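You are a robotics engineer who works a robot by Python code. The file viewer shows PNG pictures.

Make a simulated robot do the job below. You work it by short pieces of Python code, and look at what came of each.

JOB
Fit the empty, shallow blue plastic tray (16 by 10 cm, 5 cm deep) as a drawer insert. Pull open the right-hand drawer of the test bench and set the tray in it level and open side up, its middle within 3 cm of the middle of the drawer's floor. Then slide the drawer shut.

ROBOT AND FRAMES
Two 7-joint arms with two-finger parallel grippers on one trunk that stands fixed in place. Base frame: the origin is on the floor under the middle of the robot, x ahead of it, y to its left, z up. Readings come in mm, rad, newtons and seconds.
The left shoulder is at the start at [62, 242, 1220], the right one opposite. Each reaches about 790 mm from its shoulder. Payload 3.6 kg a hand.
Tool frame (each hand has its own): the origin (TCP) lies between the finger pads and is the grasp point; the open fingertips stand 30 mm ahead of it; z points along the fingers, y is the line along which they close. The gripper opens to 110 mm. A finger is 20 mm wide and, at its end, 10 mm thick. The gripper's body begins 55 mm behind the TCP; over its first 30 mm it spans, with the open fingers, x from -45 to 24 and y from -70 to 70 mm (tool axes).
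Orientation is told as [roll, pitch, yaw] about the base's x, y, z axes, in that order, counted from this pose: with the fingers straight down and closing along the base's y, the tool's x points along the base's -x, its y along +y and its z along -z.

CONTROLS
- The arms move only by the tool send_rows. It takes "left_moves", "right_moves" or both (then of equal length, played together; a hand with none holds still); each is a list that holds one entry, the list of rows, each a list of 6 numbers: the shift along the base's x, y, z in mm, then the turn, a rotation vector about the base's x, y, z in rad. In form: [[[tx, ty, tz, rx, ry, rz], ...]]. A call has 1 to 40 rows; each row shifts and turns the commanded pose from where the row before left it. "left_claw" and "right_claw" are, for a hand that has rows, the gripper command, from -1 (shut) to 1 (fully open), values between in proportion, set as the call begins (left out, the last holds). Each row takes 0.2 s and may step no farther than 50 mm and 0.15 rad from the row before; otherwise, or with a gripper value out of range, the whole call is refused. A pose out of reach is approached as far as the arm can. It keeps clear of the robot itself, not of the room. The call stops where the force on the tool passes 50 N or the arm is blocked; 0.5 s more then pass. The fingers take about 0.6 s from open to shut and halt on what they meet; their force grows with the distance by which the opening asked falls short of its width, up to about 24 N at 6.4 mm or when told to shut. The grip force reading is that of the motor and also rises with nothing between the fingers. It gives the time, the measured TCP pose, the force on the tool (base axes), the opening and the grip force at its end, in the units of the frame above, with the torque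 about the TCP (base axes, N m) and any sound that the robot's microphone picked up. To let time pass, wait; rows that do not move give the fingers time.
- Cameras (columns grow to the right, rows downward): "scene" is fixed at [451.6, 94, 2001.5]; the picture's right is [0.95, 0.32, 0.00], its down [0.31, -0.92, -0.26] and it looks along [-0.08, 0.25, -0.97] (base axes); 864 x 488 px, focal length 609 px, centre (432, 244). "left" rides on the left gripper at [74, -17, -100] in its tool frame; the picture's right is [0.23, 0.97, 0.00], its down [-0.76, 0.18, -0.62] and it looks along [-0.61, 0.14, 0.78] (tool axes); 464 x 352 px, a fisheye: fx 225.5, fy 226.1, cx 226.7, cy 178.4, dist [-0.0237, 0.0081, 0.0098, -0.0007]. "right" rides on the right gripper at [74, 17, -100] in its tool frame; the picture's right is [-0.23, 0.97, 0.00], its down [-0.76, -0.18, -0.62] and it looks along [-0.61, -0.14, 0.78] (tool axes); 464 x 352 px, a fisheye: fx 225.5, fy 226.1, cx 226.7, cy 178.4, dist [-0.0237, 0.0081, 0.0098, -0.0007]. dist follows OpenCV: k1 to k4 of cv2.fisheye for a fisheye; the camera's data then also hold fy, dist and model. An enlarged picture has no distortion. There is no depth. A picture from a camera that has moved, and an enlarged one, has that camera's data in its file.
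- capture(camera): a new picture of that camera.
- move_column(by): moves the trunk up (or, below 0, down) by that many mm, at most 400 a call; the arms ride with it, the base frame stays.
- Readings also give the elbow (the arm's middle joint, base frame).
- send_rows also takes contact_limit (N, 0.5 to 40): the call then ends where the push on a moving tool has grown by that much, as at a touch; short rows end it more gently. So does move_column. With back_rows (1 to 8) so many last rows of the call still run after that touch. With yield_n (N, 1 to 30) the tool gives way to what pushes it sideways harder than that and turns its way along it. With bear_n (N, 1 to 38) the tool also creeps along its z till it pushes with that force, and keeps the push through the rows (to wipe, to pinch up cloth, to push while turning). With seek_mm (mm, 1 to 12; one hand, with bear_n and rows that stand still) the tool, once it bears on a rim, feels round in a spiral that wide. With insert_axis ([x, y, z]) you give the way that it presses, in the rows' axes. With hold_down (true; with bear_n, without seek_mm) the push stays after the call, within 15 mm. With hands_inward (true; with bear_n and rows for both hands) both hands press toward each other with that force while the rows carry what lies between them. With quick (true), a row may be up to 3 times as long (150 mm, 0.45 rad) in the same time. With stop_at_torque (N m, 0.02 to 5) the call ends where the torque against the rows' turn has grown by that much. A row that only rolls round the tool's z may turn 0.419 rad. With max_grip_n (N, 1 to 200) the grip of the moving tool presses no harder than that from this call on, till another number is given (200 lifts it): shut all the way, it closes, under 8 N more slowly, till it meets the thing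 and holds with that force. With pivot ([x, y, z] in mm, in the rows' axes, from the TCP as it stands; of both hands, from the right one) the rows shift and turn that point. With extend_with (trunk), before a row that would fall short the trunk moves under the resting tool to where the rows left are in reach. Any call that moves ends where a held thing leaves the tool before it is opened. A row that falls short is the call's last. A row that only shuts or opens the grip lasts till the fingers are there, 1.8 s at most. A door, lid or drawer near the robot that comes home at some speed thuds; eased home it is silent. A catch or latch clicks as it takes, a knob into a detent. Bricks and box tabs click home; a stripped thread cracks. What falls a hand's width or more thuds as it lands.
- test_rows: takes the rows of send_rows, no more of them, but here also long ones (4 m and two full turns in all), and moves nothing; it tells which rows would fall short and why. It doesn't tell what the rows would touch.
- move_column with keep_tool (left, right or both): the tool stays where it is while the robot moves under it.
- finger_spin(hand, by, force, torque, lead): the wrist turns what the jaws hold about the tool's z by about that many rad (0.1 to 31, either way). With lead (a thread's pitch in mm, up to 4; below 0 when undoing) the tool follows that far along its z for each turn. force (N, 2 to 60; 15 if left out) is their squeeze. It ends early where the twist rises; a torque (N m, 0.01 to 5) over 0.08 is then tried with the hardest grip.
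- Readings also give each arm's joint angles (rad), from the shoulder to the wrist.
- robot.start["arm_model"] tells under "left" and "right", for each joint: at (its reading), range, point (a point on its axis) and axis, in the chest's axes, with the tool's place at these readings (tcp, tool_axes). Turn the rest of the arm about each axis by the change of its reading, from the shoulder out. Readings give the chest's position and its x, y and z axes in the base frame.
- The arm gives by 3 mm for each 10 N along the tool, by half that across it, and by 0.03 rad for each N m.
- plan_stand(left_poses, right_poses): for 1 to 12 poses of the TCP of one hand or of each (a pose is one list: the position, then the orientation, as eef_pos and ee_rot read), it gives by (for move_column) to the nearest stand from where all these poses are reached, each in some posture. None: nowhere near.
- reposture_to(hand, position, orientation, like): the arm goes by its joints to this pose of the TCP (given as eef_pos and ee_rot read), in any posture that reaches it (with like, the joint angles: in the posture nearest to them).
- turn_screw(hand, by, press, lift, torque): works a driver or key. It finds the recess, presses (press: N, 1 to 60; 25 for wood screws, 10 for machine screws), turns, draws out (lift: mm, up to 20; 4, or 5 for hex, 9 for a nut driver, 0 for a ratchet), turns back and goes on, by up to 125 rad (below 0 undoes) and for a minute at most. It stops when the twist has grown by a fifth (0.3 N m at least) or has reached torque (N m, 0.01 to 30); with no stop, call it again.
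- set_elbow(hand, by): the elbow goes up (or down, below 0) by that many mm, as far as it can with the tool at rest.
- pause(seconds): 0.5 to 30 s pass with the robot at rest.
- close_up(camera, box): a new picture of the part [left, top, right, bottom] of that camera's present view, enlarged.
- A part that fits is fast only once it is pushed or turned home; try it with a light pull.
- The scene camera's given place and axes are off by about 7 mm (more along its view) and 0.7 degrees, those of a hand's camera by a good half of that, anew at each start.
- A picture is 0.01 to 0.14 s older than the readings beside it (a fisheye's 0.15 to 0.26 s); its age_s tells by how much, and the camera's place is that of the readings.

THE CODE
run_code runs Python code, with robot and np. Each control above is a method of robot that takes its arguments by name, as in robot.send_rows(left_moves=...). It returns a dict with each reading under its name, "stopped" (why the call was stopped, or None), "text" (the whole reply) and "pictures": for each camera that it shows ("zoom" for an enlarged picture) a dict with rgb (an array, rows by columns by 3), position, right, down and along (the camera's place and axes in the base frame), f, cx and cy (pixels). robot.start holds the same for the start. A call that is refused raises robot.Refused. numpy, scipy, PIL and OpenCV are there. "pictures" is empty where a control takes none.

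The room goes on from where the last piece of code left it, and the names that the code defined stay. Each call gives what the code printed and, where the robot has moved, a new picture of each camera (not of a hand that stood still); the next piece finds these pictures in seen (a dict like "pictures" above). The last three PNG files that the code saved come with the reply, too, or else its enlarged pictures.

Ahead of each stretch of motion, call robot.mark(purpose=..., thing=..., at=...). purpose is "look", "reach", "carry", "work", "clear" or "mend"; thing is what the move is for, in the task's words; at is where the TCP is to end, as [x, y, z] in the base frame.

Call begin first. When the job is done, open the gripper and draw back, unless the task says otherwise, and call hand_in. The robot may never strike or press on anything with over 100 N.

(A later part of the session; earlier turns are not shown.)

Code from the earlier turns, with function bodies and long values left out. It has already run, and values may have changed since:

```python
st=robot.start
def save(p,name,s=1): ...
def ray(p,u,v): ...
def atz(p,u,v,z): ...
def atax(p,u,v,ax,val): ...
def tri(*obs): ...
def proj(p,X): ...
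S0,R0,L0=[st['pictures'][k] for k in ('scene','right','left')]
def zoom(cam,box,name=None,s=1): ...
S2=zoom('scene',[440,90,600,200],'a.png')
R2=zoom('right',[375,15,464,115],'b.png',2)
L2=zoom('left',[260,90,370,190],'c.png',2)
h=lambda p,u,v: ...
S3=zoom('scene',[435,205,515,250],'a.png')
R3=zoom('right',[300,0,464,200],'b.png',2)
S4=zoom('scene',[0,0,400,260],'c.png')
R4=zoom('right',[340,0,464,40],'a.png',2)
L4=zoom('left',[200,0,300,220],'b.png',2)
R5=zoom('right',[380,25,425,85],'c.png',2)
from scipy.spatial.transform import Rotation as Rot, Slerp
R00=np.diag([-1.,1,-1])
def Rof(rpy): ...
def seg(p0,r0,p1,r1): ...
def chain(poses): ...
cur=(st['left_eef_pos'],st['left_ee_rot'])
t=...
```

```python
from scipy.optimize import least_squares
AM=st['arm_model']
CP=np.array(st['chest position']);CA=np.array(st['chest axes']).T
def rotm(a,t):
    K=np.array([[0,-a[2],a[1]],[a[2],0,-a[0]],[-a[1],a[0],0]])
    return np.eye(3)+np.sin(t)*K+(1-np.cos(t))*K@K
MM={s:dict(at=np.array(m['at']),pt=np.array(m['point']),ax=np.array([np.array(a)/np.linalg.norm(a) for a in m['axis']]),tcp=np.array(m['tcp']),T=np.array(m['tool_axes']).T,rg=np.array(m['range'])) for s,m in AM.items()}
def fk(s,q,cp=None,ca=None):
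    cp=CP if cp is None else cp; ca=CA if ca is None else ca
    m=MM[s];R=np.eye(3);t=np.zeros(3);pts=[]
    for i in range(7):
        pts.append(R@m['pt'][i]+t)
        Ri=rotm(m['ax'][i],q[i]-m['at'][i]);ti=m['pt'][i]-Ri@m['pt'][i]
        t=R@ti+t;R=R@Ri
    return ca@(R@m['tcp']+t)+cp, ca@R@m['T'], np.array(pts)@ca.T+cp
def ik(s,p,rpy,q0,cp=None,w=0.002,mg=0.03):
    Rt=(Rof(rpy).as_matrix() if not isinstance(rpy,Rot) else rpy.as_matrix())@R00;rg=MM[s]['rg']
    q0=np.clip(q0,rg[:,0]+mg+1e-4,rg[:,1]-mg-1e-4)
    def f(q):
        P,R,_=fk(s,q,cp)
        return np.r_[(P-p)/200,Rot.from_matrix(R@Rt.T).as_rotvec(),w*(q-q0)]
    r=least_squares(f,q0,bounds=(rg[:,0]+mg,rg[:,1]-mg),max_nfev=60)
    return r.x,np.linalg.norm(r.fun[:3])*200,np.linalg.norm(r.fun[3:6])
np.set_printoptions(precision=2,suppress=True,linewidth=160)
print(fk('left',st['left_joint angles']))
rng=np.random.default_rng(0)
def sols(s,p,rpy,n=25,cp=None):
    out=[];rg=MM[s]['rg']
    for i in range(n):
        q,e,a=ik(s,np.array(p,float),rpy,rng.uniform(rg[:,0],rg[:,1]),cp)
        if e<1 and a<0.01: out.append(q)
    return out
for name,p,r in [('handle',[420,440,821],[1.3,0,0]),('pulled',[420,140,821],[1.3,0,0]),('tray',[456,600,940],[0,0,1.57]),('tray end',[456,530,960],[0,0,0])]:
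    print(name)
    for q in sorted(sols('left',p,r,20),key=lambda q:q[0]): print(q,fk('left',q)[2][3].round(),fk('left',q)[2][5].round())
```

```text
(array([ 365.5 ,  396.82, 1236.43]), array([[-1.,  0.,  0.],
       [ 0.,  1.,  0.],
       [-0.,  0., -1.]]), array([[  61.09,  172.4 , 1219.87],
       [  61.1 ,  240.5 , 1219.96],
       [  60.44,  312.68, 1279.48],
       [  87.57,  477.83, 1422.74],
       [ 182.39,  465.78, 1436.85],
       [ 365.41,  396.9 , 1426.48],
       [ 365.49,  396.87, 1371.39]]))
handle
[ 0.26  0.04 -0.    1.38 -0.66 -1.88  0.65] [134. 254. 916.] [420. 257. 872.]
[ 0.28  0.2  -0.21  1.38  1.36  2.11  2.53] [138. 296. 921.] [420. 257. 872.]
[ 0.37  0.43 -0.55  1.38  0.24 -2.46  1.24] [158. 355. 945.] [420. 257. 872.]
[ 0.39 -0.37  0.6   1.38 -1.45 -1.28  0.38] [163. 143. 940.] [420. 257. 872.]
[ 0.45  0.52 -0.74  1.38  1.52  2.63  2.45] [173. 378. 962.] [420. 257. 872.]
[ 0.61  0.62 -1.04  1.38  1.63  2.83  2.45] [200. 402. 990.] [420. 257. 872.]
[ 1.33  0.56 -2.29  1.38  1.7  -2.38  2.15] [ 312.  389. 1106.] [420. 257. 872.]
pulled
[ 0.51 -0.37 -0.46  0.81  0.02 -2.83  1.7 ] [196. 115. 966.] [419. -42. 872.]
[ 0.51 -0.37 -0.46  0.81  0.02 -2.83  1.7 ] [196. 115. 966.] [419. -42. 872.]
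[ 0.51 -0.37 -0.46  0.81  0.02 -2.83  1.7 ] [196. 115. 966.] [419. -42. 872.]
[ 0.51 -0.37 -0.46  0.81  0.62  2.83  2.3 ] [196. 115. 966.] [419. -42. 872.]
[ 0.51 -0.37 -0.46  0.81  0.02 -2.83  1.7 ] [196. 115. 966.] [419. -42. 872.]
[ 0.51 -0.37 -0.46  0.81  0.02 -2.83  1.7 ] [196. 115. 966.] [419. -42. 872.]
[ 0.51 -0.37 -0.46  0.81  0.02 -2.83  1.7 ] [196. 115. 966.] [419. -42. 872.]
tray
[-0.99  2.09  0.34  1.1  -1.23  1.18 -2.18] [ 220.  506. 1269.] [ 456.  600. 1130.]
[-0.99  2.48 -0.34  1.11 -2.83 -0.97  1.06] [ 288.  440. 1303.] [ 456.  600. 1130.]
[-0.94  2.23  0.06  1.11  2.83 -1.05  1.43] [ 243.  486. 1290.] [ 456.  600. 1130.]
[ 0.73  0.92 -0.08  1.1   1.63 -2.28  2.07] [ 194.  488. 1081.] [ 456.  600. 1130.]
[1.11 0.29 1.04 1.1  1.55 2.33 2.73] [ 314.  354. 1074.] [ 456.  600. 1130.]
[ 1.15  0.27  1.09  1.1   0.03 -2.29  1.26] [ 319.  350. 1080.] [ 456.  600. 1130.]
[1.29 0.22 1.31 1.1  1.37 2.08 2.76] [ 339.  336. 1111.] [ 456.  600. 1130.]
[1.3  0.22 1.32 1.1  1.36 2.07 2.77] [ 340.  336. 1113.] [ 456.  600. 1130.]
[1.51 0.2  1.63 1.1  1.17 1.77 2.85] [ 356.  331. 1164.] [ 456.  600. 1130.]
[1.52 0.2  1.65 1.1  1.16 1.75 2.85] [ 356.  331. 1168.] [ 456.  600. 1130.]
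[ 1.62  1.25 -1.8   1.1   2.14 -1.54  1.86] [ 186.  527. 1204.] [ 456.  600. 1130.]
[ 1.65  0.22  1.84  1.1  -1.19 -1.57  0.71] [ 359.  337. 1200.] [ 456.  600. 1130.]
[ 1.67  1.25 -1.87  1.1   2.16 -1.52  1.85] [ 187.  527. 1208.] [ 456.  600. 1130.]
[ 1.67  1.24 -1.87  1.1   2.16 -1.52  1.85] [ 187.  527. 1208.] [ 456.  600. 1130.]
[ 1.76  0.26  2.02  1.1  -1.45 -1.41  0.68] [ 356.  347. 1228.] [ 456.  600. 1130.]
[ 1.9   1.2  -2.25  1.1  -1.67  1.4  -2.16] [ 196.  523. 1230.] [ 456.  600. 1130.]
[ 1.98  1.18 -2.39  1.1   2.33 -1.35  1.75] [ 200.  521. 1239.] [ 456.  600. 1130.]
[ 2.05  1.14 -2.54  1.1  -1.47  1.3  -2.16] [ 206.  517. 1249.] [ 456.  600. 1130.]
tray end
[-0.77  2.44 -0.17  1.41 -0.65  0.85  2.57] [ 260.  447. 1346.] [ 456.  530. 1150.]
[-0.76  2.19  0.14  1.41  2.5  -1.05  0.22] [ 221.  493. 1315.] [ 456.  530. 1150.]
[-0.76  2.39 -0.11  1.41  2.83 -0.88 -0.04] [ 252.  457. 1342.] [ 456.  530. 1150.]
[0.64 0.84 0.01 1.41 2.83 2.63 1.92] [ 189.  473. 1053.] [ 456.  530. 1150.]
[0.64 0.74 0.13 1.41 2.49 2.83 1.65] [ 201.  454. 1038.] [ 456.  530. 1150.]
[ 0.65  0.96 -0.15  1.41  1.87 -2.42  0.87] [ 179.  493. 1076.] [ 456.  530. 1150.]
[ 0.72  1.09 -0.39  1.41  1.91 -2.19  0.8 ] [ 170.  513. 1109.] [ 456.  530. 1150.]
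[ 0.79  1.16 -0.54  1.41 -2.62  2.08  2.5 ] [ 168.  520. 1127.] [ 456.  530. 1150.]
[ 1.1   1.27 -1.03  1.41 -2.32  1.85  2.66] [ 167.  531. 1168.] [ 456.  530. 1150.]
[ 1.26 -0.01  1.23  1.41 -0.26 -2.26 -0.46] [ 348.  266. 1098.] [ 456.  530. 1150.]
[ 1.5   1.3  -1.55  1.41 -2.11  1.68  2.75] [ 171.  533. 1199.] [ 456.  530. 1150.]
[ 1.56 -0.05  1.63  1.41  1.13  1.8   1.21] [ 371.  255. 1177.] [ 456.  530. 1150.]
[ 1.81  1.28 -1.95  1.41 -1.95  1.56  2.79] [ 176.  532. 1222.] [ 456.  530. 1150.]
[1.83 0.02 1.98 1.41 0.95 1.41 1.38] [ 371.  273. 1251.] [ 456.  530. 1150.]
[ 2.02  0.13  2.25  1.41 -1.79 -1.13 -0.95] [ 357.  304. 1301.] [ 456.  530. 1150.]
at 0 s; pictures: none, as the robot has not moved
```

```python
SH=fk('left',st['left_joint angles'])[2][1]
def ori(roll,lean=0): return Rot.from_euler('x',roll,degrees=True)*Rot.from_euler('y',-lean,degrees=True)
def elbow_at(p,R,sw):
    W=np.array(p)-190*(R.as_matrix()@R00)[:,2]
    a,b=313.3,289.4;d=np.linalg.norm(W-SH);n=(W-SH)/d
    if d>a+b: return None
    l=(a*a-b*b+d*d)/2/d;r=np.sqrt(a*a-l*l)
    dn=np.array([0,0,-1.])+n*n[2];dn/=np.linalg.norm(dn);o=np.cross(n,dn)
    if o[1]<0:o=-o
    return SH+l*n+r*(np.cos(sw)*dn+np.sin(sw)*o)
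def ik_sw(p,R,sw,q0):
    E=elbow_at(p,R,sw)
    if E is None: return None
    Rt=R.as_matrix()@R00
    def f(q):
        P,Rr,pts=fk('left',q)
        return np.r_[(P-p)/200,Rot.from_matrix(Rr@Rt.T).as_rotvec(),(pts[3]-E)/1000]
    return least_squares(f,q0,max_nfev=40).x
rg=MM['left']['rg']
for y,roll,lean in [(440,70,0),(440,62,0),(440,65,20),(380,65,0),(300,50,0),(200,40,0),(110,40,0),(110,30,0),(110,40,20)]:
    print(y,roll,lean);q=np.array([0.4,0.1,-0.3,1.38,-0.2,-1.9,1])
    for sw in range(0,181,30):
        p=np.array([420,y,821.]);q=ik_sw(p,ori(roll,lean),np.radians(sw),q)
        q[5]=max(q[5],-3.0)
        print('   ',sw,q,fk('left',q)[2][3].round(),'ok' if ((q>rg[:,0])&(q<rg[:,1])).all() else 'X')
        q[5]=-2.2
```

```text
440 70 0
    0 [ 0.25  0.01  0.06  1.43 -0.64 -1.83  0.56] [133. 245. 915.] ok
    30 [ 0.31  0.33 -0.36  1.43  0.02 -2.29  1.  ] [143. 333. 932.] ok
    60 [ 0.52  0.6  -0.87  1.43  0.83 -2.7   1.63] [183. 399. 979.] ok
    90 [ 0.91  0.73 -1.52  1.43  1.42 -2.74  2.06] [ 241.  426. 1043.] ok
    120 [ 1.31  0.63 -2.19  1.43  1.63 -2.36  2.09] [ 302.  406. 1107.] ok
    150 [ 1.55  0.38 -2.71  1.43  1.78 -1.9   2.03] [ 349.  345. 1154.] X
    180 [ 1.63  0.06 -3.14  1.43  1.95 -1.44  1.91] [ 370.  259. 1171.] X
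440 62 0
    0 [ 0.25  0.01  0.09  1.52 -0.49 -1.86  0.47] [132. 247. 915.] ok
    30 [ 0.29  0.35 -0.32  1.52  0.16 -2.3   0.96] [140. 340. 934.] ok
    60 [ 0.5   0.65 -0.81  1.52  0.88 -2.61  1.55] [178. 412. 985.] ok
    90 [ 0.92  0.79 -1.49  1.52  1.36 -2.55  1.9 ] [ 236.  442. 1055.] ok
    120 [ 1.38  0.7  -2.2   1.52  1.56 -2.18  1.97] [ 298.  422. 1125.] ok
    150 [ 1.63  0.43 -2.73  1.52  1.71 -1.73  1.94] [ 348.  359. 1177.] X
    180 [ 1.71  0.09 -3.14  1.52  1.87 -1.27  1.85] [ 372.  268. 1196.] X
440 65 20
    0 [ 0.05 -0.01  0.13  1.71 -0.7  -1.34  0.25] [ 68. 241. 907.] ok
    30 [ 0.07  0.37 -0.24  1.71 -0.27 -1.77  0.67] [ 75. 346. 925.] ok
    60 [ 0.27  0.71 -0.71  1.71  0.26 -2.13  1.17] [121. 428. 976.] ok
    90 [ 0.75  0.89 -1.42  1.71  0.78 -2.31  1.69] [ 193.  465. 1046.] ok
    120 [ 1.3   0.8  -2.21  1.71  1.14 -2.2   2.03] [ 272.  448. 1116.] ok
    150 [ 1.6   0.5  -2.75  1.71  1.33 -1.89  2.21] [ 337.  380. 1167.] X
    180 [ 1.67  0.13 -3.14  1.71  1.44 -1.47  2.29] [ 370.  280. 1186.] X
380 65 0
    0 [ 0.25 -0.01 -0.09  1.49 -0.44 -2.06  0.69] [132. 234. 915.] ok
    30 [ 0.35  0.31 -0.51  1.49  0.35 -2.59  1.27] [156. 323. 933.] ok
    60 [ 0.55  0.53 -0.91  1.49  1.31 -3.    2.08] [195. 377. 972.] X
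    90 [ 1.01  0.64 -1.65  1.49  1.77 -2.9   2.34] [ 268.  404. 1051.] X
    120 [ 1.39  0.51 -2.25  1.49  1.79 -2.32  2.17] [ 326.  374. 1119.] ok
    150 [ 1.61  0.24 -2.74  1.49  1.89 -1.82  2.04] [ 363.  304. 1168.] X
    180 [ 1.68 -0.09 -3.14  1.49  2.07 -1.35  1.88] [ 371.  212. 1187.] X
300 50 0
    0 [ 0.28 -0.04 -0.23  1.59  0.01 -2.39  0.9 ] [140. 222. 917.] ok
    30 [ 0.42  0.27 -0.61  1.59  1.13 -3.    1.88] [174. 307. 935.] X
    60 [ 0.85  0.56 -1.32  1.59  1.95 -3.    2.5 ] [ 254.  382. 1018.] X
    90 [ 1.15  0.56 -1.74  1.59  1.8  -2.59  2.24] [ 298.  383. 1072.] ok
    120 [ 1.51  0.41 -2.29  1.59  1.83 -2.03  2.09] [ 348.  344. 1150.] ok
    150 [ 1.73  0.12 -2.73  1.59  1.94 -1.52  1.95] [ 373.  265. 1206.] X
    180 [ 1.81 -0.23 -3.11  1.59  2.16 -1.05  1.74] [ 366.  168. 1227.] X
200 40 0
    0 [ 0.35 -0.11 -0.41  1.56  0.48 -2.75  1.36] [159. 196. 926.] ok
    30 [ 0.42  0.03 -0.57  1.55  1.09 -3.    1.9 ] [177. 235. 929.] X
    60 [ 0.92  0.37 -1.35  1.56  2.12 -3.    2.64] [ 281.  328. 1014.] X
    90 [ 1.25  0.37 -1.81  1.56  1.87 -2.38  2.23] [ 330.  326. 1085.] ok
    120 [ 1.57  0.2  -2.29  1.56  1.93 -1.84  2.07] [ 367.  282. 1165.] ok
    150 [ 1.78 -0.08 -2.7   1.56  2.09 -1.35  1.88] [ 372.  204. 1223.] X
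    180 [ 1.88 -0.42 -3.06  1.56  2.42 -0.92  1.57] [ 346.  112. 1244.] X
110 40 0
    0 [ 0.46 -0.23 -0.57  1.34  0.98 -3.    2.02] [184. 154. 945.] X
    30 [ 0.48 -0.19 -0.62  1.33  1.   -3.    2.  ] [191. 164. 946.] X
    60 [ 0.99  0.11 -1.45  1.34  2.21 -3.    2.75] [ 304.  247. 1022.] X
    90 [ 1.27  0.09 -1.86  1.34  1.98 -2.38  2.28] [ 344.  240. 1086.] ok
    120 [ 1.55 -0.06 -2.29  1.34  2.1  -1.87  2.08] [ 365.  199. 1157.] ok
    150 [ 1.74 -0.31 -2.68  1.34  2.33 -1.44  1.84] [ 355.  133. 1208.] X
    180 [ 1.83 -0.61 -3.06  1.34  2.73 -1.09  1.51] [ 317.   60. 1227.] X
110 30 0
    0 [ 0.43 -0.19 -0.53  1.47  0.85 -2.93  1.72] [178. 167. 939.] X
    30 [ 0.77  0.14 -1.1   1.47  1.91 -3.    2.52] [261. 258. 979.] X
    60 [ 0.96  0.2  -1.36  1.47  1.82 -2.7   2.32] [ 297.  275. 1017.] ok
    90 [ 1.3   0.19 -1.84  1.47  1.86 -2.15  2.15] [ 347.  273. 1096.] ok
    120 [ 1.6   0.03 -2.27  1.47  1.99 -1.65  2.  ] [ 371.  229. 1174.] ok
    150 [ 1.81 -0.23 -2.66  1.47  2.22 -1.2   1.78] [ 363.  157. 1231.] X
    180 [ 1.92 -0.55 -3.02  1.47  2.67 -0.84  1.41] [ 325.   75. 1252.] X
110 40 20
    0 [ 0.29 -0.14 -0.68  1.58  0.09 -2.36  1.24] [135. 179. 922.] ok
    30 [ 0.56  0.09 -1.06  1.58  0.99 -2.85  2.  ] [207. 244. 943.] ok
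    60 [ 0.9   0.19 -1.5   1.58  1.58 -2.88  2.46] [ 283.  272. 1001.] X
    90 [ 1.26  0.14 -1.94  1.58  1.67 -2.39  2.41] [ 341.  257. 1080.] ok
    120 [ 1.56 -0.05 -2.34  1.58  1.77 -1.89  2.33] [ 366.  203. 1159.] ok
    150 [ 1.77 -0.34 -2.69  1.58  1.9  -1.4   2.22] [ 352.  123. 1217.] X
    180 [ 1.89 -0.69 -3.02  1.58  2.14 -0.94  2.01] [ 301.   40. 1239.] X
at 0 s; pictures: none, as the robot has not moved
```

```python
for y in (440,200,140,80):
    for roll,lean in [(70,0),(60,0),(50,0),(40,0),(30,0),(60,25),(45,25)]:
        r=robot.plan_stand(left_poses=[[420,y,821]+[float(v) for v in ori(roll,lean).as_euler('xyz')]])
        print(y,roll,lean,r['text'][:100].replace('\n',' '))
print(atz(L2,183/2,290/2,908),atz(L2,83/2,535/2,908),atz(R2,601/2,806/2,908),atz(R2,708/2,628/2,908))
```

```text
440 70 0 by: -100.0
440 60 0 by: 0.0
440 50 0 by: 0.0
440 40 0 by: 0.0
440 30 0 by: 0.0
440 60 25 by: 0.0
440 45 25 by: 0.0
200 70 0 by: None
200 60 0 by: 0.0
200 50 0 by: 0.0
200 40 0 by: 0.0
200 30 0 by: 0.0
200 60 25 by: 0.0
200 45 25 by: 0.0
140 70 0 by: None
140 60 0 by: -300.0
140 50 0 by: -300.0
140 40 0 by: -300.0
140 30 0 by: -300.0
140 60 25 by: -100.0
140 45 25 by: 0.0
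80 70 0 by: -300.0
80 60 0 by: -300.0
80 50 0 by: -300.0
80 40 0 by: -300.0
80 30 0 by: -300.0
80 60 25 by: 0.0
80 45 25 by: 0.0
[416.4 534.7 908. ] [502.2  534.79 908.  ] [501.8  534.62 908.  ] [415.97 532.94 908.  ]
at 0 s; pictures: scene
```

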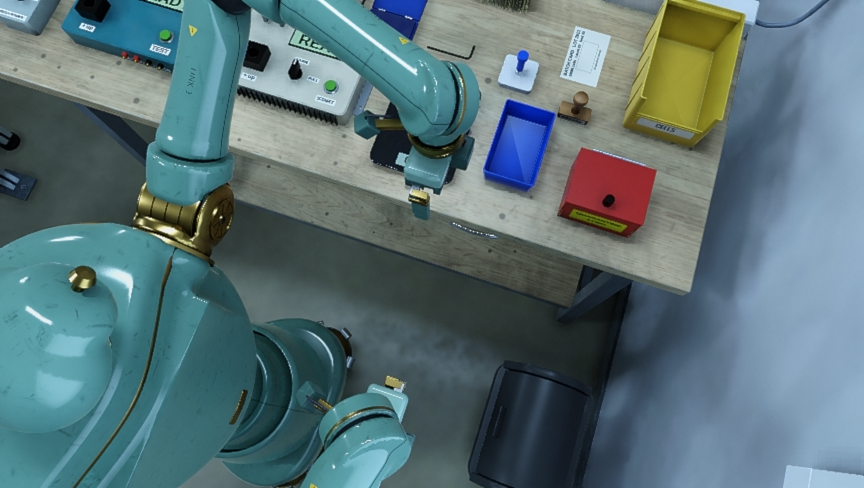

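```python
def pose(p,R): return [float(v) for v in p]+[float(v) for v in R.as_euler('xyz')]
for y,z,roll,lean in [(340,870,62,20),(340,870,66,22),(432,825,68,20),(432,825,68,25),(300,825,55,20),(200,828,45,20),(140,828,45,20),(100,828,45,20),(140,828,50,23),(100,828,50,23)]:
    print(y,roll,lean,robot.plan_stand(left_poses=[pose([412,y,z],ori(roll,lean))])['text'])
q0=np.array(st['left_joint angles'])
for p,R,sw in [([400,340,870.],ori(64,22),105),([400,320,920.],ori(58,22),105)]:
    q1=ik_sw(np.array(p),R,np.radians(sw),np.array([1.1,.7,-1.9,1.7,1.2,-2.3,2.1]))
    print(q1)
    for s in np.linspace(0,1,11):
        P,Rr,pts=fk('left',q0+(q1-q0)*s);print(round(s,1),P.round(),Rr[:,2],pts[3].round(),pts[5].round())
```

```text
340 62 20 by: 0.0
340 66 22 by: 0.0
432 68 20 by: 0.0
432 68 25 by: 0.0
300 55 20 by: 0.0
200 45 20 by: 0.0
140 45 20 by: 0.0
100 45 20 by: 0.0
140 50 23 by: 0.0
100 50 23 by: 0.0
[ 1.32  0.68 -2.11  1.94  1.83 -2.94  2.68]
0.0 [ 365.  397. 1236.] [ 0.  0. -1.] [  88.  478. 1423.] [ 365.  397. 1426.]
0.1 [ 336.  462. 1184.] [-0.1   0.   -0.99] [  70.  510. 1379.] [ 355.  462. 1373.]
0.2 [ 306.  500. 1120.] [-0.22 -0.   -0.97] [  62.  534. 1330.] [ 349.  501. 1305.]
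0.3 [ 281.  514. 1052.] [-0.36  0.01 -0.93] [  66.  548. 1278.] [ 349.  512. 1230.]
0.4 [266. 508. 990.] [-0.47  0.07 -0.88] [  81.  553. 1228.] [ 356.  495. 1157.]
0.5 [262. 490. 937.] [-0.54  0.18 -0.82] [ 106.  548. 1184.] [ 365.  455. 1093.]
0.6 [269. 465. 897.] [-0.54  0.35 -0.76] [ 140.  535. 1148.] [ 372.  399. 1042.]
0.7 [289. 438. 870.] [-0.44  0.55 -0.71] [ 178.  514. 1122.] [ 373.  335. 1005.]
0.8 [319. 409. 856.] [-0.24  0.72 -0.64] [ 219.  486. 1107.] [365. 272. 979.]
0.9 [358. 377. 857.] [ 0.05  0.83 -0.55] [ 260.  454. 1105.] [349. 219. 961.]
1.0 [400. 340. 870.] [ 0.37  0.83 -0.41] [ 297.  417. 1113.] [329. 182. 947.]
[ 1.49  0.7  -2.11  2.12  2.03 -2.98  2.77]
0.0 [ 365.  397. 1236.] [ 0.  0. -1.] [  88.  478. 1423.] [ 365.  397. 1426.]
0.1 [ 333.  455. 1187.] [-0.1  -0.01 -1.  ] [  67.  510. 1380.] [ 351.  457. 1376.]
0.2 [ 303.  486. 1127.] [-0.22 -0.03 -0.98] [  58.  533. 1331.] [ 344.  492. 1312.]
0.3 [ 281.  493. 1064.] [-0.34 -0.02 -0.94] [  62.  548. 1280.] [ 345.  498. 1243.]
0.4 [ 270.  482. 1008.] [-0.44  0.02 -0.9 ] [  79.  553. 1232.] [ 353.  477. 1178.]
0.5 [270. 460. 961.] [-0.5   0.13 -0.86] [ 107.  549. 1190.] [ 365.  435. 1124.]
0.6 [281. 433. 927.] [-0.49  0.29 -0.82] [ 144.  536. 1158.] [ 374.  377. 1083.]
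0.7 [301. 405. 906.] [-0.39  0.48 -0.78] [ 186.  516. 1139.] [ 375.  313. 1055.]
0.8 [329. 377. 898.] [-0.2   0.65 -0.73] [ 230.  489. 1132.] [ 367.  253. 1037.]
0.9 [363. 349. 903.] [ 0.07  0.77 -0.64] [ 271.  458. 1138.] [ 350.  203. 1024.]
1.0 [400. 320. 920.] [ 0.37  0.79 -0.49] [ 308.  422. 1155.] [ 329.  171. 1013.]
at 0 s; pictures: scene
```

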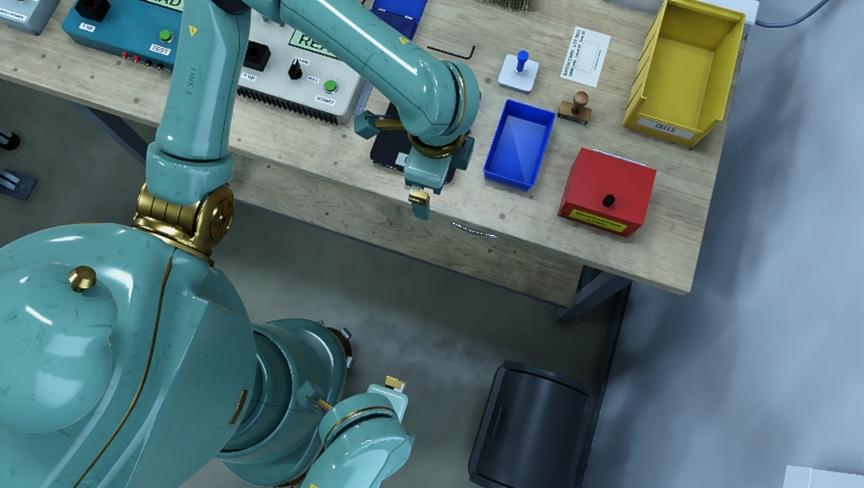

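```python
def bend(p,R,sw):
    z=(R.as_matrix()@R00)[:,2];W=np.array(p)-190*z;E=elbow_at(p,R,np.radians(sw))
    f=(W-E)/np.linalg.norm(W-E);return np.degrees(np.arccos(f@z))
path=[(400,350,1060,15,8),(400,350,1040,25,10),(400,355,980,35,14),(400,360,920,45,18),(400,370,870,55,20),(400,385,845,64,20),(416,433,825,68,20),(416,400,826,62,20),(416,360,827,56,20),(416,300,828,47,20),(416,240,828,42,20),(416,180,828,40,20),(416,100,828,40,20)]
print('sw',list(range(0,151,15)))
for x,y,z,ro,le in path:
    R=ori(ro,le)
    q=ik_sw(np.array([x,y,z*1.]),R,np.radians(118),np.array([1.4,.5,-2.1,1.7,1.5,-2.0,2.1]))
    print((x,y,z,ro,le),[round(bend([x,y,z],R,s)) for s in range(0,151,15)],q)
for p,R,sw in [([400,350,1040.],ori(25,10),118)]:
    q1=ik_sw(np.array(p),R,np.radians(sw),np.array([1.4,.7,-1.9,1.7,1.2,-2.0,2.1]))
    print(q1)
    for s in np.linspace(0,1,11):
        P,Rr,pts=fk('left',q0+(q1-q0)*s);print(round(s,1),P.round(),Rr[:,2],pts[3].round(),pts[5].round())
```

```text
sw [0, 15, 30, 45, 60, 75, 90, 105, 120, 135, 150]
(400, 350, 1060, 15, 8) [143, 145, 141, 133, 123, 111, 98, 85, 72, 59, 46] [ 2.63  1.   -2.63  2.22  2.01 -1.53  1.44]
(400, 350, 1040, 25, 10) [133, 138, 139, 134, 126, 116, 104, 92, 79, 65, 52] [ 2.44  0.96 -2.51  2.27  1.88 -1.71  1.67]
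(400, 355, 980, 35, 14) [114, 120, 124, 124, 121, 115, 106, 96, 85, 73, 60] [ 2.11  0.91 -2.42  2.27  1.65 -1.89  1.93]
(400, 360, 920, 45, 18) [94, 102, 109, 113, 114, 112, 107, 101, 92, 82, 72] [ 1.8   0.83 -2.37  2.18  1.49 -2.1   2.15]
(400, 370, 870, 55, 20) [81, 90, 98, 104, 108, 110, 108, 105, 98, 91, 81] [ 1.55  0.74 -2.33  2.02  1.44 -2.29  2.27]
(400, 385, 845, 64, 20) [74, 84, 93, 101, 106, 110, 110, 108, 103, 97, 88] [ 1.4   0.7  -2.29  1.87  1.46 -2.46  2.34]
(416, 433, 825, 68, 20) [64, 74, 82, 90, 96, 100, 102, 102, 99, 95, 88] [ 1.27  0.78 -2.18  1.71  1.2  -2.33  2.1 ]
(416, 400, 826, 62, 20) [70, 79, 88, 95, 100, 103, 103, 102, 98, 92, 84] [ 1.35  0.73 -2.24  1.77  1.28 -2.27  2.15]
(416, 360, 827, 56, 20) [77, 86, 93, 100, 104, 105, 104, 101, 95, 88, 80] [ 1.43  0.64 -2.29  1.83  1.36 -2.2   2.21]
(416, 300, 828, 47, 20) [86, 94, 100, 105, 107, 106, 103, 98, 91, 82, 72] [ 1.51  0.52 -2.33  1.87  1.44 -2.06  2.26]
(416, 240, 828, 42, 20) [93, 100, 106, 109, 110, 108, 103, 96, 88, 78, 68] [ 1.55  0.36 -2.34  1.85  1.53 -1.98  2.32]
(416, 180, 828, 40, 20) [99, 106, 111, 113, 112, 109, 103, 96, 87, 77, 66] [ 1.57  0.18 -2.33  1.78  1.64 -1.94  2.36]
(416, 100, 828, 40, 20) [104, 110, 114, 116, 114, 110, 104, 96, 88, 78, 68] [ 1.56 -0.06 -2.31  1.59  1.8  -1.94  2.35]
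[ 2.44  0.96 -2.51  2.27  1.88 -1.71  1.67]
0.0 [ 365.  397. 1236.] [ 0.  0. -1.] [  88.  478. 1423.] [ 365.  397. 1426.]
0.1 [ 341.  446. 1206.] [ 0.03 -0.06 -1.  ] [  50.  506. 1385.] [ 335.  457. 1396.]
0.2 [ 325.  468. 1161.] [ 0.04 -0.13 -0.99] [  31.  528. 1340.] [ 318.  493. 1350.]
0.3 [ 323.  463. 1113.] [ 0.03 -0.2  -0.98] [  30.  544. 1293.] [ 316.  501. 1299.]
0.4 [ 331.  437. 1071.] [ 0.01 -0.25 -0.97] [  48.  552. 1252.] [ 329.  484. 1256.]
0.5 [ 346.  400. 1041.] [-0.02 -0.25 -0.97] [  79.  553. 1225.] [ 349.  448. 1225.]
0.6 [ 360.  361. 1022.] [-0.04 -0.21 -0.98] [ 119.  548. 1214.] [ 367.  401. 1208.]
0.7 [ 372.  331. 1013.] [-0.03 -0.1  -0.99] [ 158.  538. 1222.] [ 378.  351. 1202.]
0.8 [ 382.  317. 1012.] [ 0.01  0.04 -1.  ] [ 192.  524. 1247.] [ 380.  309. 1202.]
0.9 [ 391.  323. 1020.] [ 0.08  0.22 -0.97] [ 213.  506. 1287.] [ 376.  281. 1204.]
1.0 [ 400.  350. 1040.] [ 0.17  0.42 -0.89] [ 219.  485. 1335.] [ 367.  271. 1210.]
at 0 s; pictures: none, as the robot has not moved
```

```python
def show(r):
    print({k:r[k] for k in r if k.startswith('left') or k in ('stopped','time','chest position') or 'sound' in k})
p=[400,350,1040.];R=ori(25,10)
q1=ik_sw(np.array(p),R,np.radians(111),np.array([2.3,1,-2.3,2.27,1.85,-1.8,1.7]));print(q1)
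for s in np.linspace(0,1,6): print(fk('left',q0+(q1-q0)*s)[0].round())
robot.mark(purpose='reach',thing='handle of the right-hand drawer',at=[416,433,825])
r=robot.reposture_to(hand='left',position=p,orientation=[float(v) for v in R.as_euler('xyz')],like=[float(v) for v in q1])
print(r['text'])
```

```text
[ 2.31  1.04 -2.34  2.27  1.91 -1.86  1.71]
[ 365.  397. 1236.]
[ 323.  470. 1167.]
[ 323.  452. 1080.]
[ 351.  387. 1028.]
[ 377.  339. 1016.]
[ 400.  350. 1040.]
time: 4.1
left_eef_pos: [401.4, 350.6, 1039.1]
left_ee_rot: [0.442, -0.156, -0.076]
left_wrist_force: [-0.3, -0.3, 0.2]
left_moment: [-0.01, -0.02, 0.0]
left_opening: 110.2
left_grip_force: 0.1
left_joint angles: [2.306, 1.038, -2.332, 2.272, 1.915, -1.868, 1.723]
left_elbow: [218.1, 498.4, 1306.7]
right_eef_pos: [409.2, 47.1, 1183.6]
right_ee_rot: [-0.001, 0.001, 0.0]
right_wrist_force: [0.3, -0.1, 0.2]
right_moment: [0.0, -0.03, -0.02]
right_opening: 109.9
right_grip_force: 0.0
right_joint angles: [2.257, 0.059, -1.751, 1.515, -1.552, 1.789, -2.323]
right_elbow: [328.9, -232.8, 1386.1]
trunk travel left (down, up): [-335.0, 428.0]
chest position: [41.9, -1.1, 1221.9]
chest axes: [[0.993, 0.0, -0.1183], [0.0, 1.0, -0.0001], [0.1183, 0.0001, 0.993]]
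at 4 s; pictures: scene, left
```

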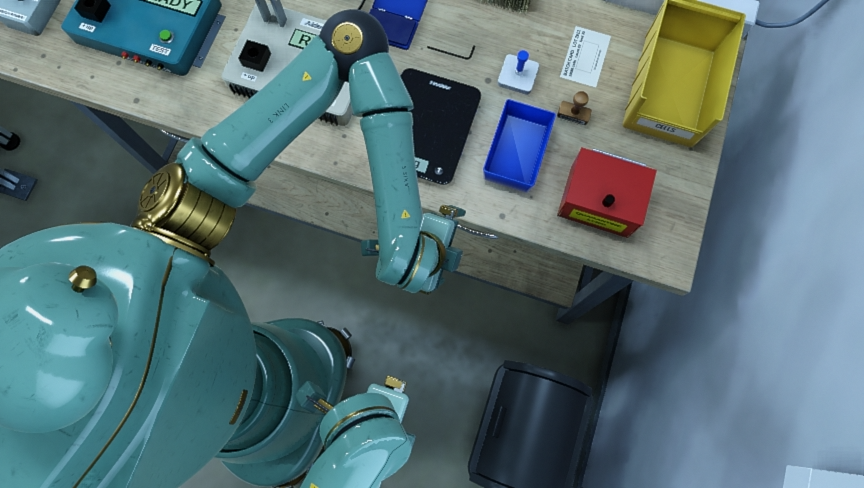

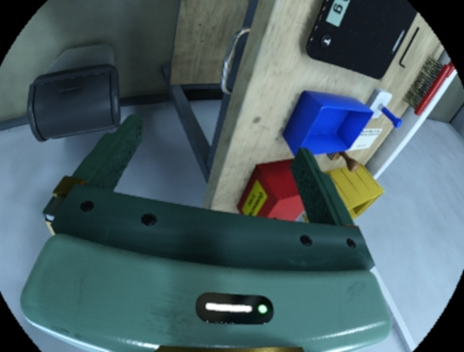

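```python
print('other handle',atz(seen['scene'],175,135,821))
L7=zoom('left',[195,15,285,110],'a.png',2)
L8=zoom('left',[275,75,385,170],'b.png',2)
def rows_between(poses):
    out=[]
    for (p0,R0_),(p1,R1_) in zip(poses[:-1],poses[1:]):
        out.append([float(v) for v in np.r_[np.array(p1,float)-np.array(p0,float),(R1_*R0_.inv()).as_rotvec()]])
    return out
CMD=(np.array(p),R)
P=[CMD]+[(np.array([x,y,z],float),ori(ro,le)) for x,y,z,ro,le in path[2:]]
print(robot.test_rows(left_moves=[rows_between(P)])['text'])
print(proj(L7,[420,445,821])*2,proj(L7,[361,484,821])*2,proj(L7,[481,484,821])*2)
```

```text
other handle [-239.31  450.85  821.  ]
every row is in reach
[336.31 539.  ] [606.1  203.61] [429.69 825.98]
at 4 s; pictures: scene, a.png, b.png
```

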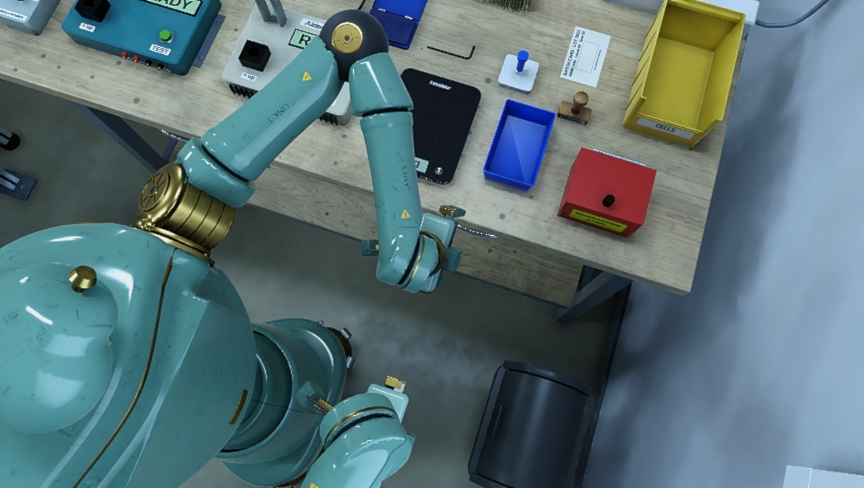

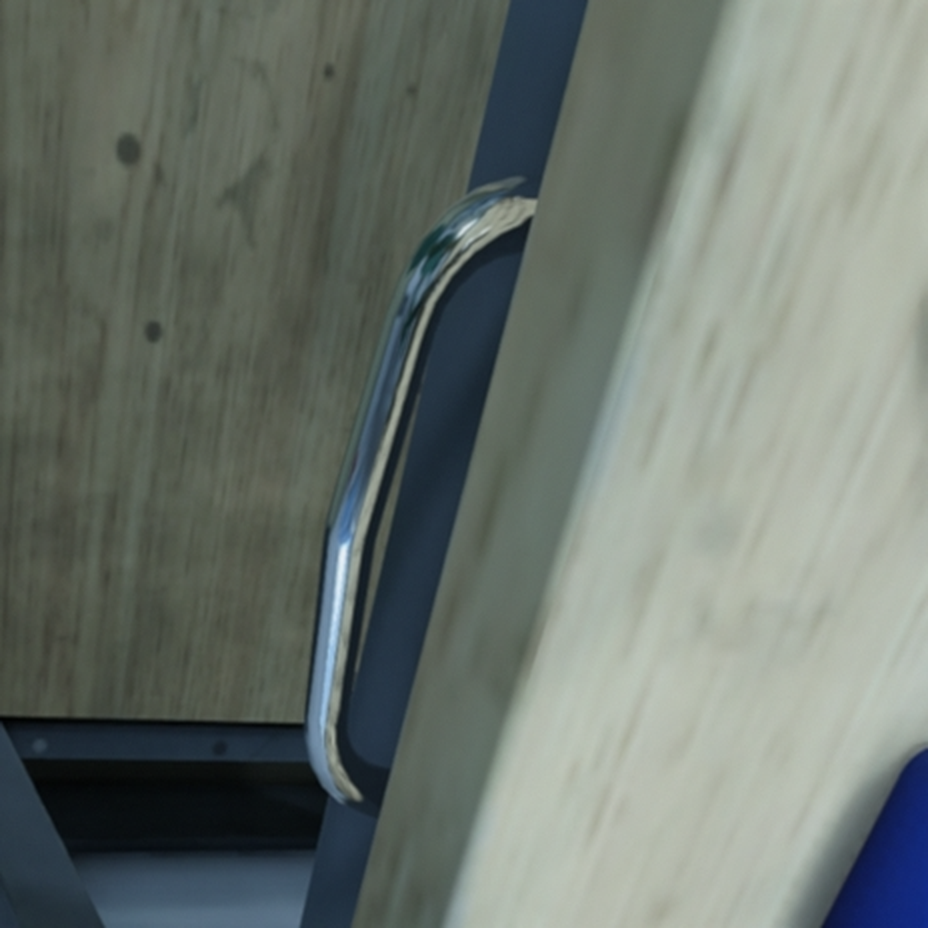

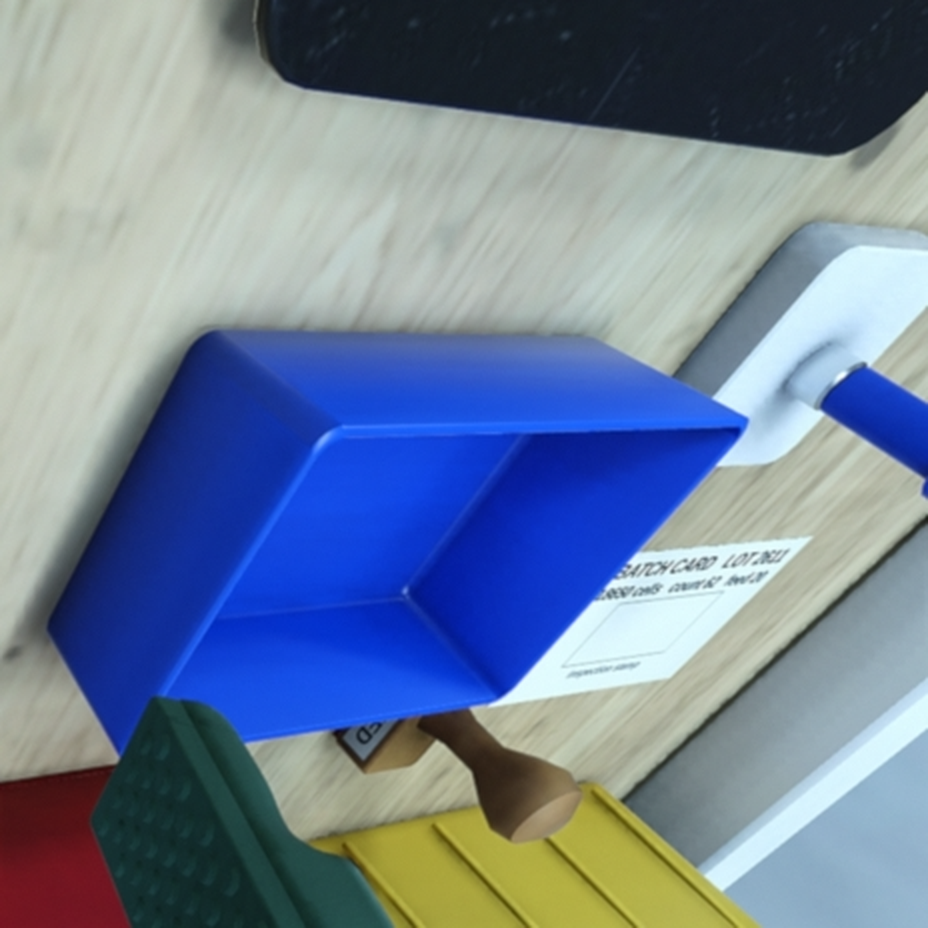

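```python
from scipy.interpolate import PchipInterpolator
def smooth(P,step=35,astep=0.11,n=None):
    R0_=P[0][1]
    X=np.array([np.r_[np.array(p,float),(R*R0_.inv()).as_rotvec()] for p,R in P])
    d=np.maximum(np.linalg.norm(np.diff(X[:,:3],axis=0),axis=1)/step,np.linalg.norm(np.diff(X[:,3:],axis=0),axis=1)/astep)
    s=np.r_[0,np.cumsum(d)];f=PchipInterpolator(s,X)
    n=n or int(np.ceil(s[-1]+1.5))
    w=np.ones(n)
    if n>=3: w[0]=w[-1]=0.45
    if n>=5: w[1]=w[-2]=0.8
    t=np.r_[0,np.cumsum(w)]/w.sum()*s[-1]
    return [(y[:3],Rot.from_rotvec(y[3:])*R0_) for y in f(t)]
def claw(mm): return mm/55-1
def go(way,step=35,astep=0.11,n=None,tail=0,**kw):
    global CMD
    Q=smooth([CMD]+way,step,astep,n)
    r=robot.send_rows(left_moves=[rows_between(Q)+[[0]*6]*tail],**kw)
    CMD=Q[-1] if not r['stopped'] else (np.array(r['left_eef_pos']),Rof(r['left_ee_rot']))
    print('\n'.join(l for l in r['text'].split('\n') if not l.startswith('right') and not l.startswith('trunk')))
    return r
print(tri(h(L7,348,532),h(R5,250,578)))
print(tri(h(L8,330,432),h(L2,212,336)),tri(h(L8,745,424),h(L2,695,445)),tri(h(L8,500,700),h(L2,523,701)))
r=go([([400,355,980],ori(35,14)),([400,360,920],ori(45,18)),([400,370,870],ori(56,20)),([401,388,843],ori(65,20))],left_claw=claw(34))
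L9=zoom('left',[130,20,330,200],'a.png',2)
print(proj(L9,[420,446,821])*2)
```

```text
(array([425.8, 456.5, 804.6]), [1.2, 1.2])
(array([416.2, 534.8, 944.5]), [0.0, 0.0]) (array([416.1, 689. , 943. ]), [1.0, 1.0]) (array([511.7, 689.5, 943.2]), [0.6, 0.6])
time: 6.4
left_eef_pos: [401.8, 387.3, 842.1]
left_ee_rot: [1.159, -0.147, -0.319]
left_wrist_force: [0.1, -0.5, 0.6]
left_moment: [0.0, 0.0, -0.01]
left_opening: 34.3
left_grip_force: 0.1
left_joint angles: [1.407, 0.679, -2.314, 1.854, 1.478, -2.463, 2.358]
left_elbow: [304.8, 420.9, 1130.5]
left joints allow a turn about the tool's z of: [5.236, -0.698]
chest position: [43.1, 1.2, 1220.9]
chest axes: [[0.9929, 0.0, -0.1187], [0.0, 1.0, -0.0001], [0.1187, 0.0001, 0.9929]]
[470.34 582.34]
at 6 s; pictures: scene, left, a.png
```

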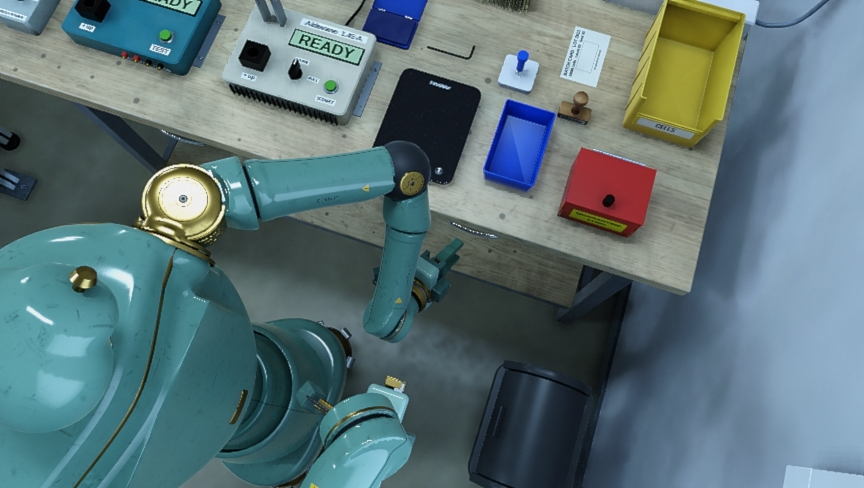

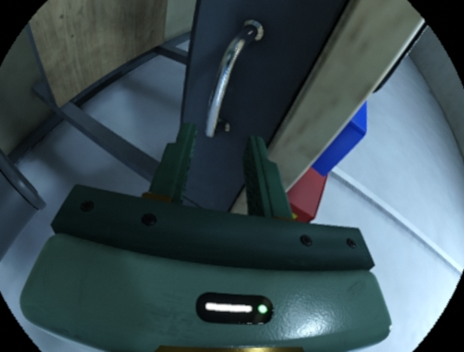

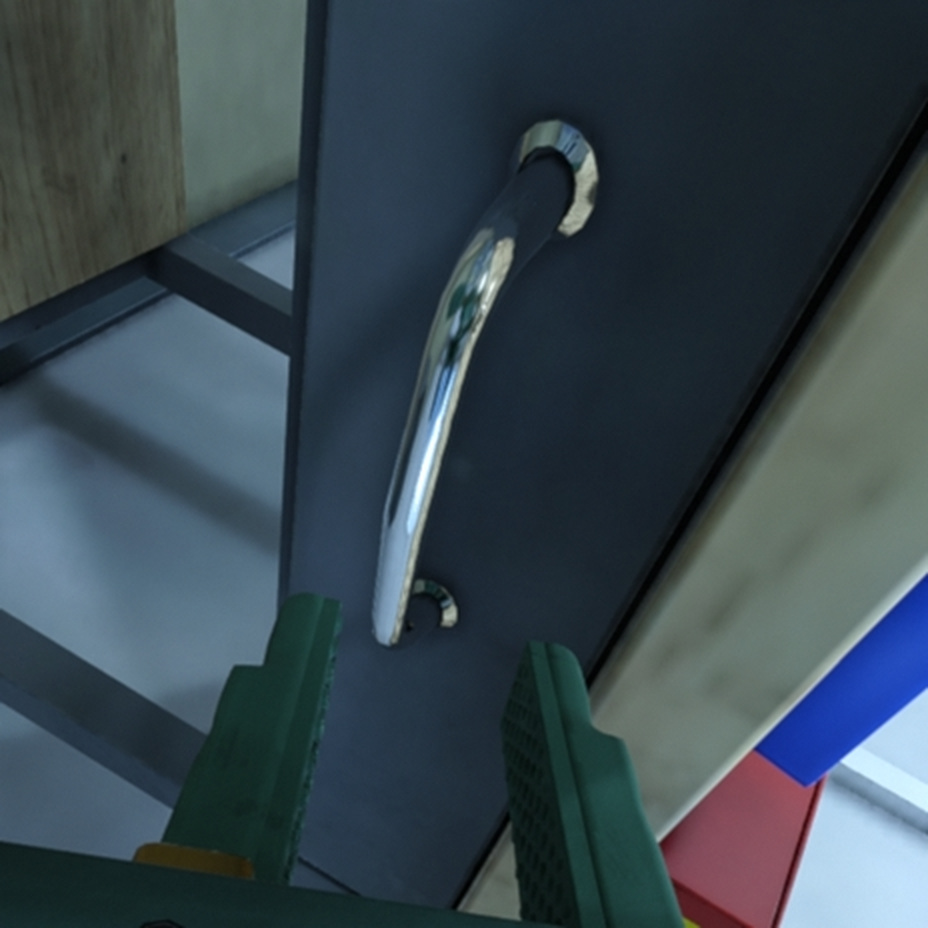

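```python
print('apex',tri(h(L7,348,532),h(L9,406,520)),tri(h(L7,348,532),h(L9,406,520),h(R5,250,578),(S3,400,298)))
print('foot L',tri(h(L9,556,178),h(R5,543,210)))
print('foot R',tri(h(L9,433,605),h(R5,315,782)))
print('knot2',tri(h(L8,12,653),h(L2,54,549)),tri(h(L8,12,653),h(L2,54,549),h(R2,574,825),(S2,481,474)))
print('tray NR rim',tri(h(L9,806,785),h(L2,92,615)))
# lines along x: intersect in the y-z plane
def yz(*obs):
    A=[];b=[]
    for p_,u,v in obs:
        o,d=ray(p_,u,v);n=np.array([d[2],-d[1]]);n/=np.linalg.norm(n);A.append(n);b.append(n@o[1:])
    x=np.linalg.lstsq(np.array(A),np.array(b),rcond=None)[0];return x.round(1),(np.array(A)@x-b).round(1)
print('top edge',yz(h(L9,925,570),h(L9,760,745),h(L7,590,470),h(L4,424,470),h(R2,680,310)))
print('lower edge',yz(h(L9,925,140),h(L9,600,680),h(L7,470,470),h(R2,510,525)))
print('front bottom',yz(h(L9,325,0),h(L9,290,560),h(L7,500,50),h(R2,500,300)))
print('front top',[atax(L9,u/2,v/2,1,492) for u,v in [(925,100),(590,665)]])
```

```text
apex (array([427.3, 460.2, 796.6]), [0.6, 0.6]) (array([423.1, 454.8, 802.1]), [2.8, 3.4, 5.1, 5.7])
foot L (array([364.1, 505.1, 795.5]), [2.3, 2.3])
foot R (array([490.5, 504.3, 795.9]), [1.6, 1.6])
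knot2 (array([515.7, 531. , 896.1]), [0.2, 0.2]) (array([509.2, 524.8, 905.8]), [3.0, 3.0, 2.5, 2.7])
tray NR rim (array([511.4, 537.2, 941.7]), [1.7, 1.7])
top edge (array([449.5, 894.2]), array([-1.6, -0.4, -1.7, -2.2,  4.5]))
lower edge (array([451.7, 856.7]), array([-0.6,  0.1, -2.1,  2.5]))
front bottom (array([502.9, 737.7]), array([-0.5, -0.1, -1. ,  1.6]))
front top [array([330.41, 492.  , 852.72]), array([467.89, 492.  , 851.93])]
at 6 s; pictures: none, as the robot has not moved
```

```python
for nm,v in list(globals().items()):
    if len(nm)==2 and nm[0] in 'SRL' and nm[1].isdigit() and isinstance(v,dict): v['cam']=nm[0]
OBS={'apex':[h(L7,348,532),h(L9,406,520),h(R5,250,578),(S3,400,298)],
'footL':[h(L9,556,178),h(R5,543,210)],'footR':[h(L9,433,605),h(R5,315,782)],
'knot2':[h(L8,12,653),h(L2,54,549),h(R2,574,825),(S2,481,474)],
'knot1':[(S3,727,122),h(R5,594,782),h(L4,435,601)],
'knot3':[h(L4,549,243),h(R4,753,291)],
'NL':[(S2,273,355),h(L2,212,336),h(R2,832,612),h(L8,330,432)],
'NR':[(S2,491,424),h(L2,94,614),h(R2,684,827),h(L9,806,783)],
'FL':[(S2,377,44),h(L2,693,445),h(L8,745,424)],
'FR':[(S2,586,104),h(L2,523,699),h(L8,500,700)]}
ERR={c:np.zeros(6) for c in 'SRL'}
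def cor(p_,E=None):
    e=(E or ERR)[p_['cam']];A=np.array([p_['right'],p_['down'],p_['along']]).T
    B=A@Rot.from_rotvec(e[3:]).as_matrix();q=dict(p_)
    q.update(position=p_['position']+A@e[:3],right=B[:,0],down=B[:,1],along=B[:,2]);return q
def bundle():
    global ERR
    names=list(OBS);X0=np.concatenate([np.zeros(18)]+[tri(*OBS[n])[0] for n in names])
    def f(x):
        E={c:x[6*i:6*i+6] for i,c in enumerate('SRL')}
        res=[E['S']/np.array([5,5,8,.008,.008,.008]),E['R']/np.array([3,3,3,.005,.005,.005]),E['L']/np.array([3,3,3,.005,.005,.005])]
        for i,n in enumerate(names):
            X=x[18+3*i:21+3*i]
            for p_,u,v in OBS[n]:
                o,d=ray(cor(p_,E),u,v);res.append(np.cross(X-o,d)/0.8)
        return np.concatenate(res)
    s=least_squares(f,X0,x_scale='jac');ERR={c:s.x[6*i:6*i+6] for i,c in enumerate('SRL')}
    print('cost',s.cost,{c:np.r_[e[:3],np.degrees(e[3:])] for c,e in ERR.items()})
    PT={n:s.x[18+3*i:21+3*i] for i,n in enumerate(names)}
    for n in PT: print(n,PT[n].round(1))
    return PT
PT=bundle()
T=Rof(r['left_ee_rot']).as_matrix()@R00;tp=np.array(r['left_eef_pos'])
for y in (-17.1,17.1): print(proj(L9,tp+T@[10,y,30])*2,proj(cor(L9),tp+T@[10,y,30])*2,proj(cor(L9),tp+T@[-10,y,30])*2)
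```

```text
cost 10.282002571117062 {'S': array([ 1.87, -0.78,  0.21,  0.23,  0.48, -0.09]), 'R': array([-0.13,  1.27,  0.29,  0.11, -0.17,  0.16]), 'L': array([ 1.84,  1.44, -2.76, -0.22,  0.18,  0.02])}
apex [428.8 462.2 798.4]
footL [364.5 504.  797.9]
footR [491.1 502.7 798.6]
knot2 [517.  535.1 898.7]
knot1 [475.6 480.2 898.7]
knot3 [285.9 479.6 899.1]
NL [417.  539.3 945.8]
NR [511.5 539.7 946.4]
FL [416.3 692.3 946.6]
FR [510.8 692.4 948. ]
[360.24 604.69] [349.24 597.14] [333.57 689.15]
[542.68 643.98] [528.73 635.97] [499.88 722.15]
at 6 s; pictures: none, as the robot has not moved
```

```python
HB=np.array([428.5,461.5,798.])
Rg=ori(68,20);zg=(Rg.as_matrix()@R00)[:,2]
G=HB-8*zg
robot.mark(purpose='reach',thing='handle of the right-hand drawer',at=[float(v) for v in G])
r=go([(G-45*zg+[0,0,1],Rg),(G,Rg)],step=18)
if not r['stopped'] and np.linalg.norm(r['left_wrist_force'])<4:
    r=robot.send_rows(left_moves=[[[0]*6]],left_claw=-1);show(r)
La=zoom('left',[130,40,330,220],'a.png',2)
```

```text
time: 8.3
left_eef_pos: [426.3, 453.3, 799.8]
left_ee_rot: [1.21, -0.13, -0.325]
left_wrist_force: [-0.1, -0.5, -0.6]
left_moment: [0.03, 0.0, 0.01]
left_opening: 34.3
left_grip_force: 0.1
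left_joint angles: [1.215, 0.764, -2.166, 1.573, 1.066, -2.166, 1.988]
left_elbow: [271.1, 440.2, 1092.7]
left joints allow a turn about the tool's z of: [5.061, -2.618]
chest position: [42.5, -0.1, 1222.0]
chest axes: [[0.993, 0.0, -0.1179], [0.0, 1.0, -0.0001], [0.1179, 0.0001, 0.993]]
{'stopped': None, 'time': 8.8, 'left_eef_pos': [426.1, 455.3, 802.5], 'left_ee_rot': [1.215, -0.127, -0.327], 'left_wrist_force': [-1.6, 3.3, 10.8], 'left_mean force': [-0.45, 1.51, 5.57], 'left_moment': [0.13, 0.15, -0.02], 'left_opening': 11.7, 'left_grip_force': 23.9, 'left_joint angles': [1.218, 0.77, -2.166, 1.578, 1.068, -2.175, 1.986], 'left_elbow': [270.4, 441.7, 1095.4], "left joints allow a turn about the tool's z of": [5.061, -2.618], 'chest position': [43.1, 0.8, 1221.5]}
at 9 s; pictures: scene, left, a.png
```

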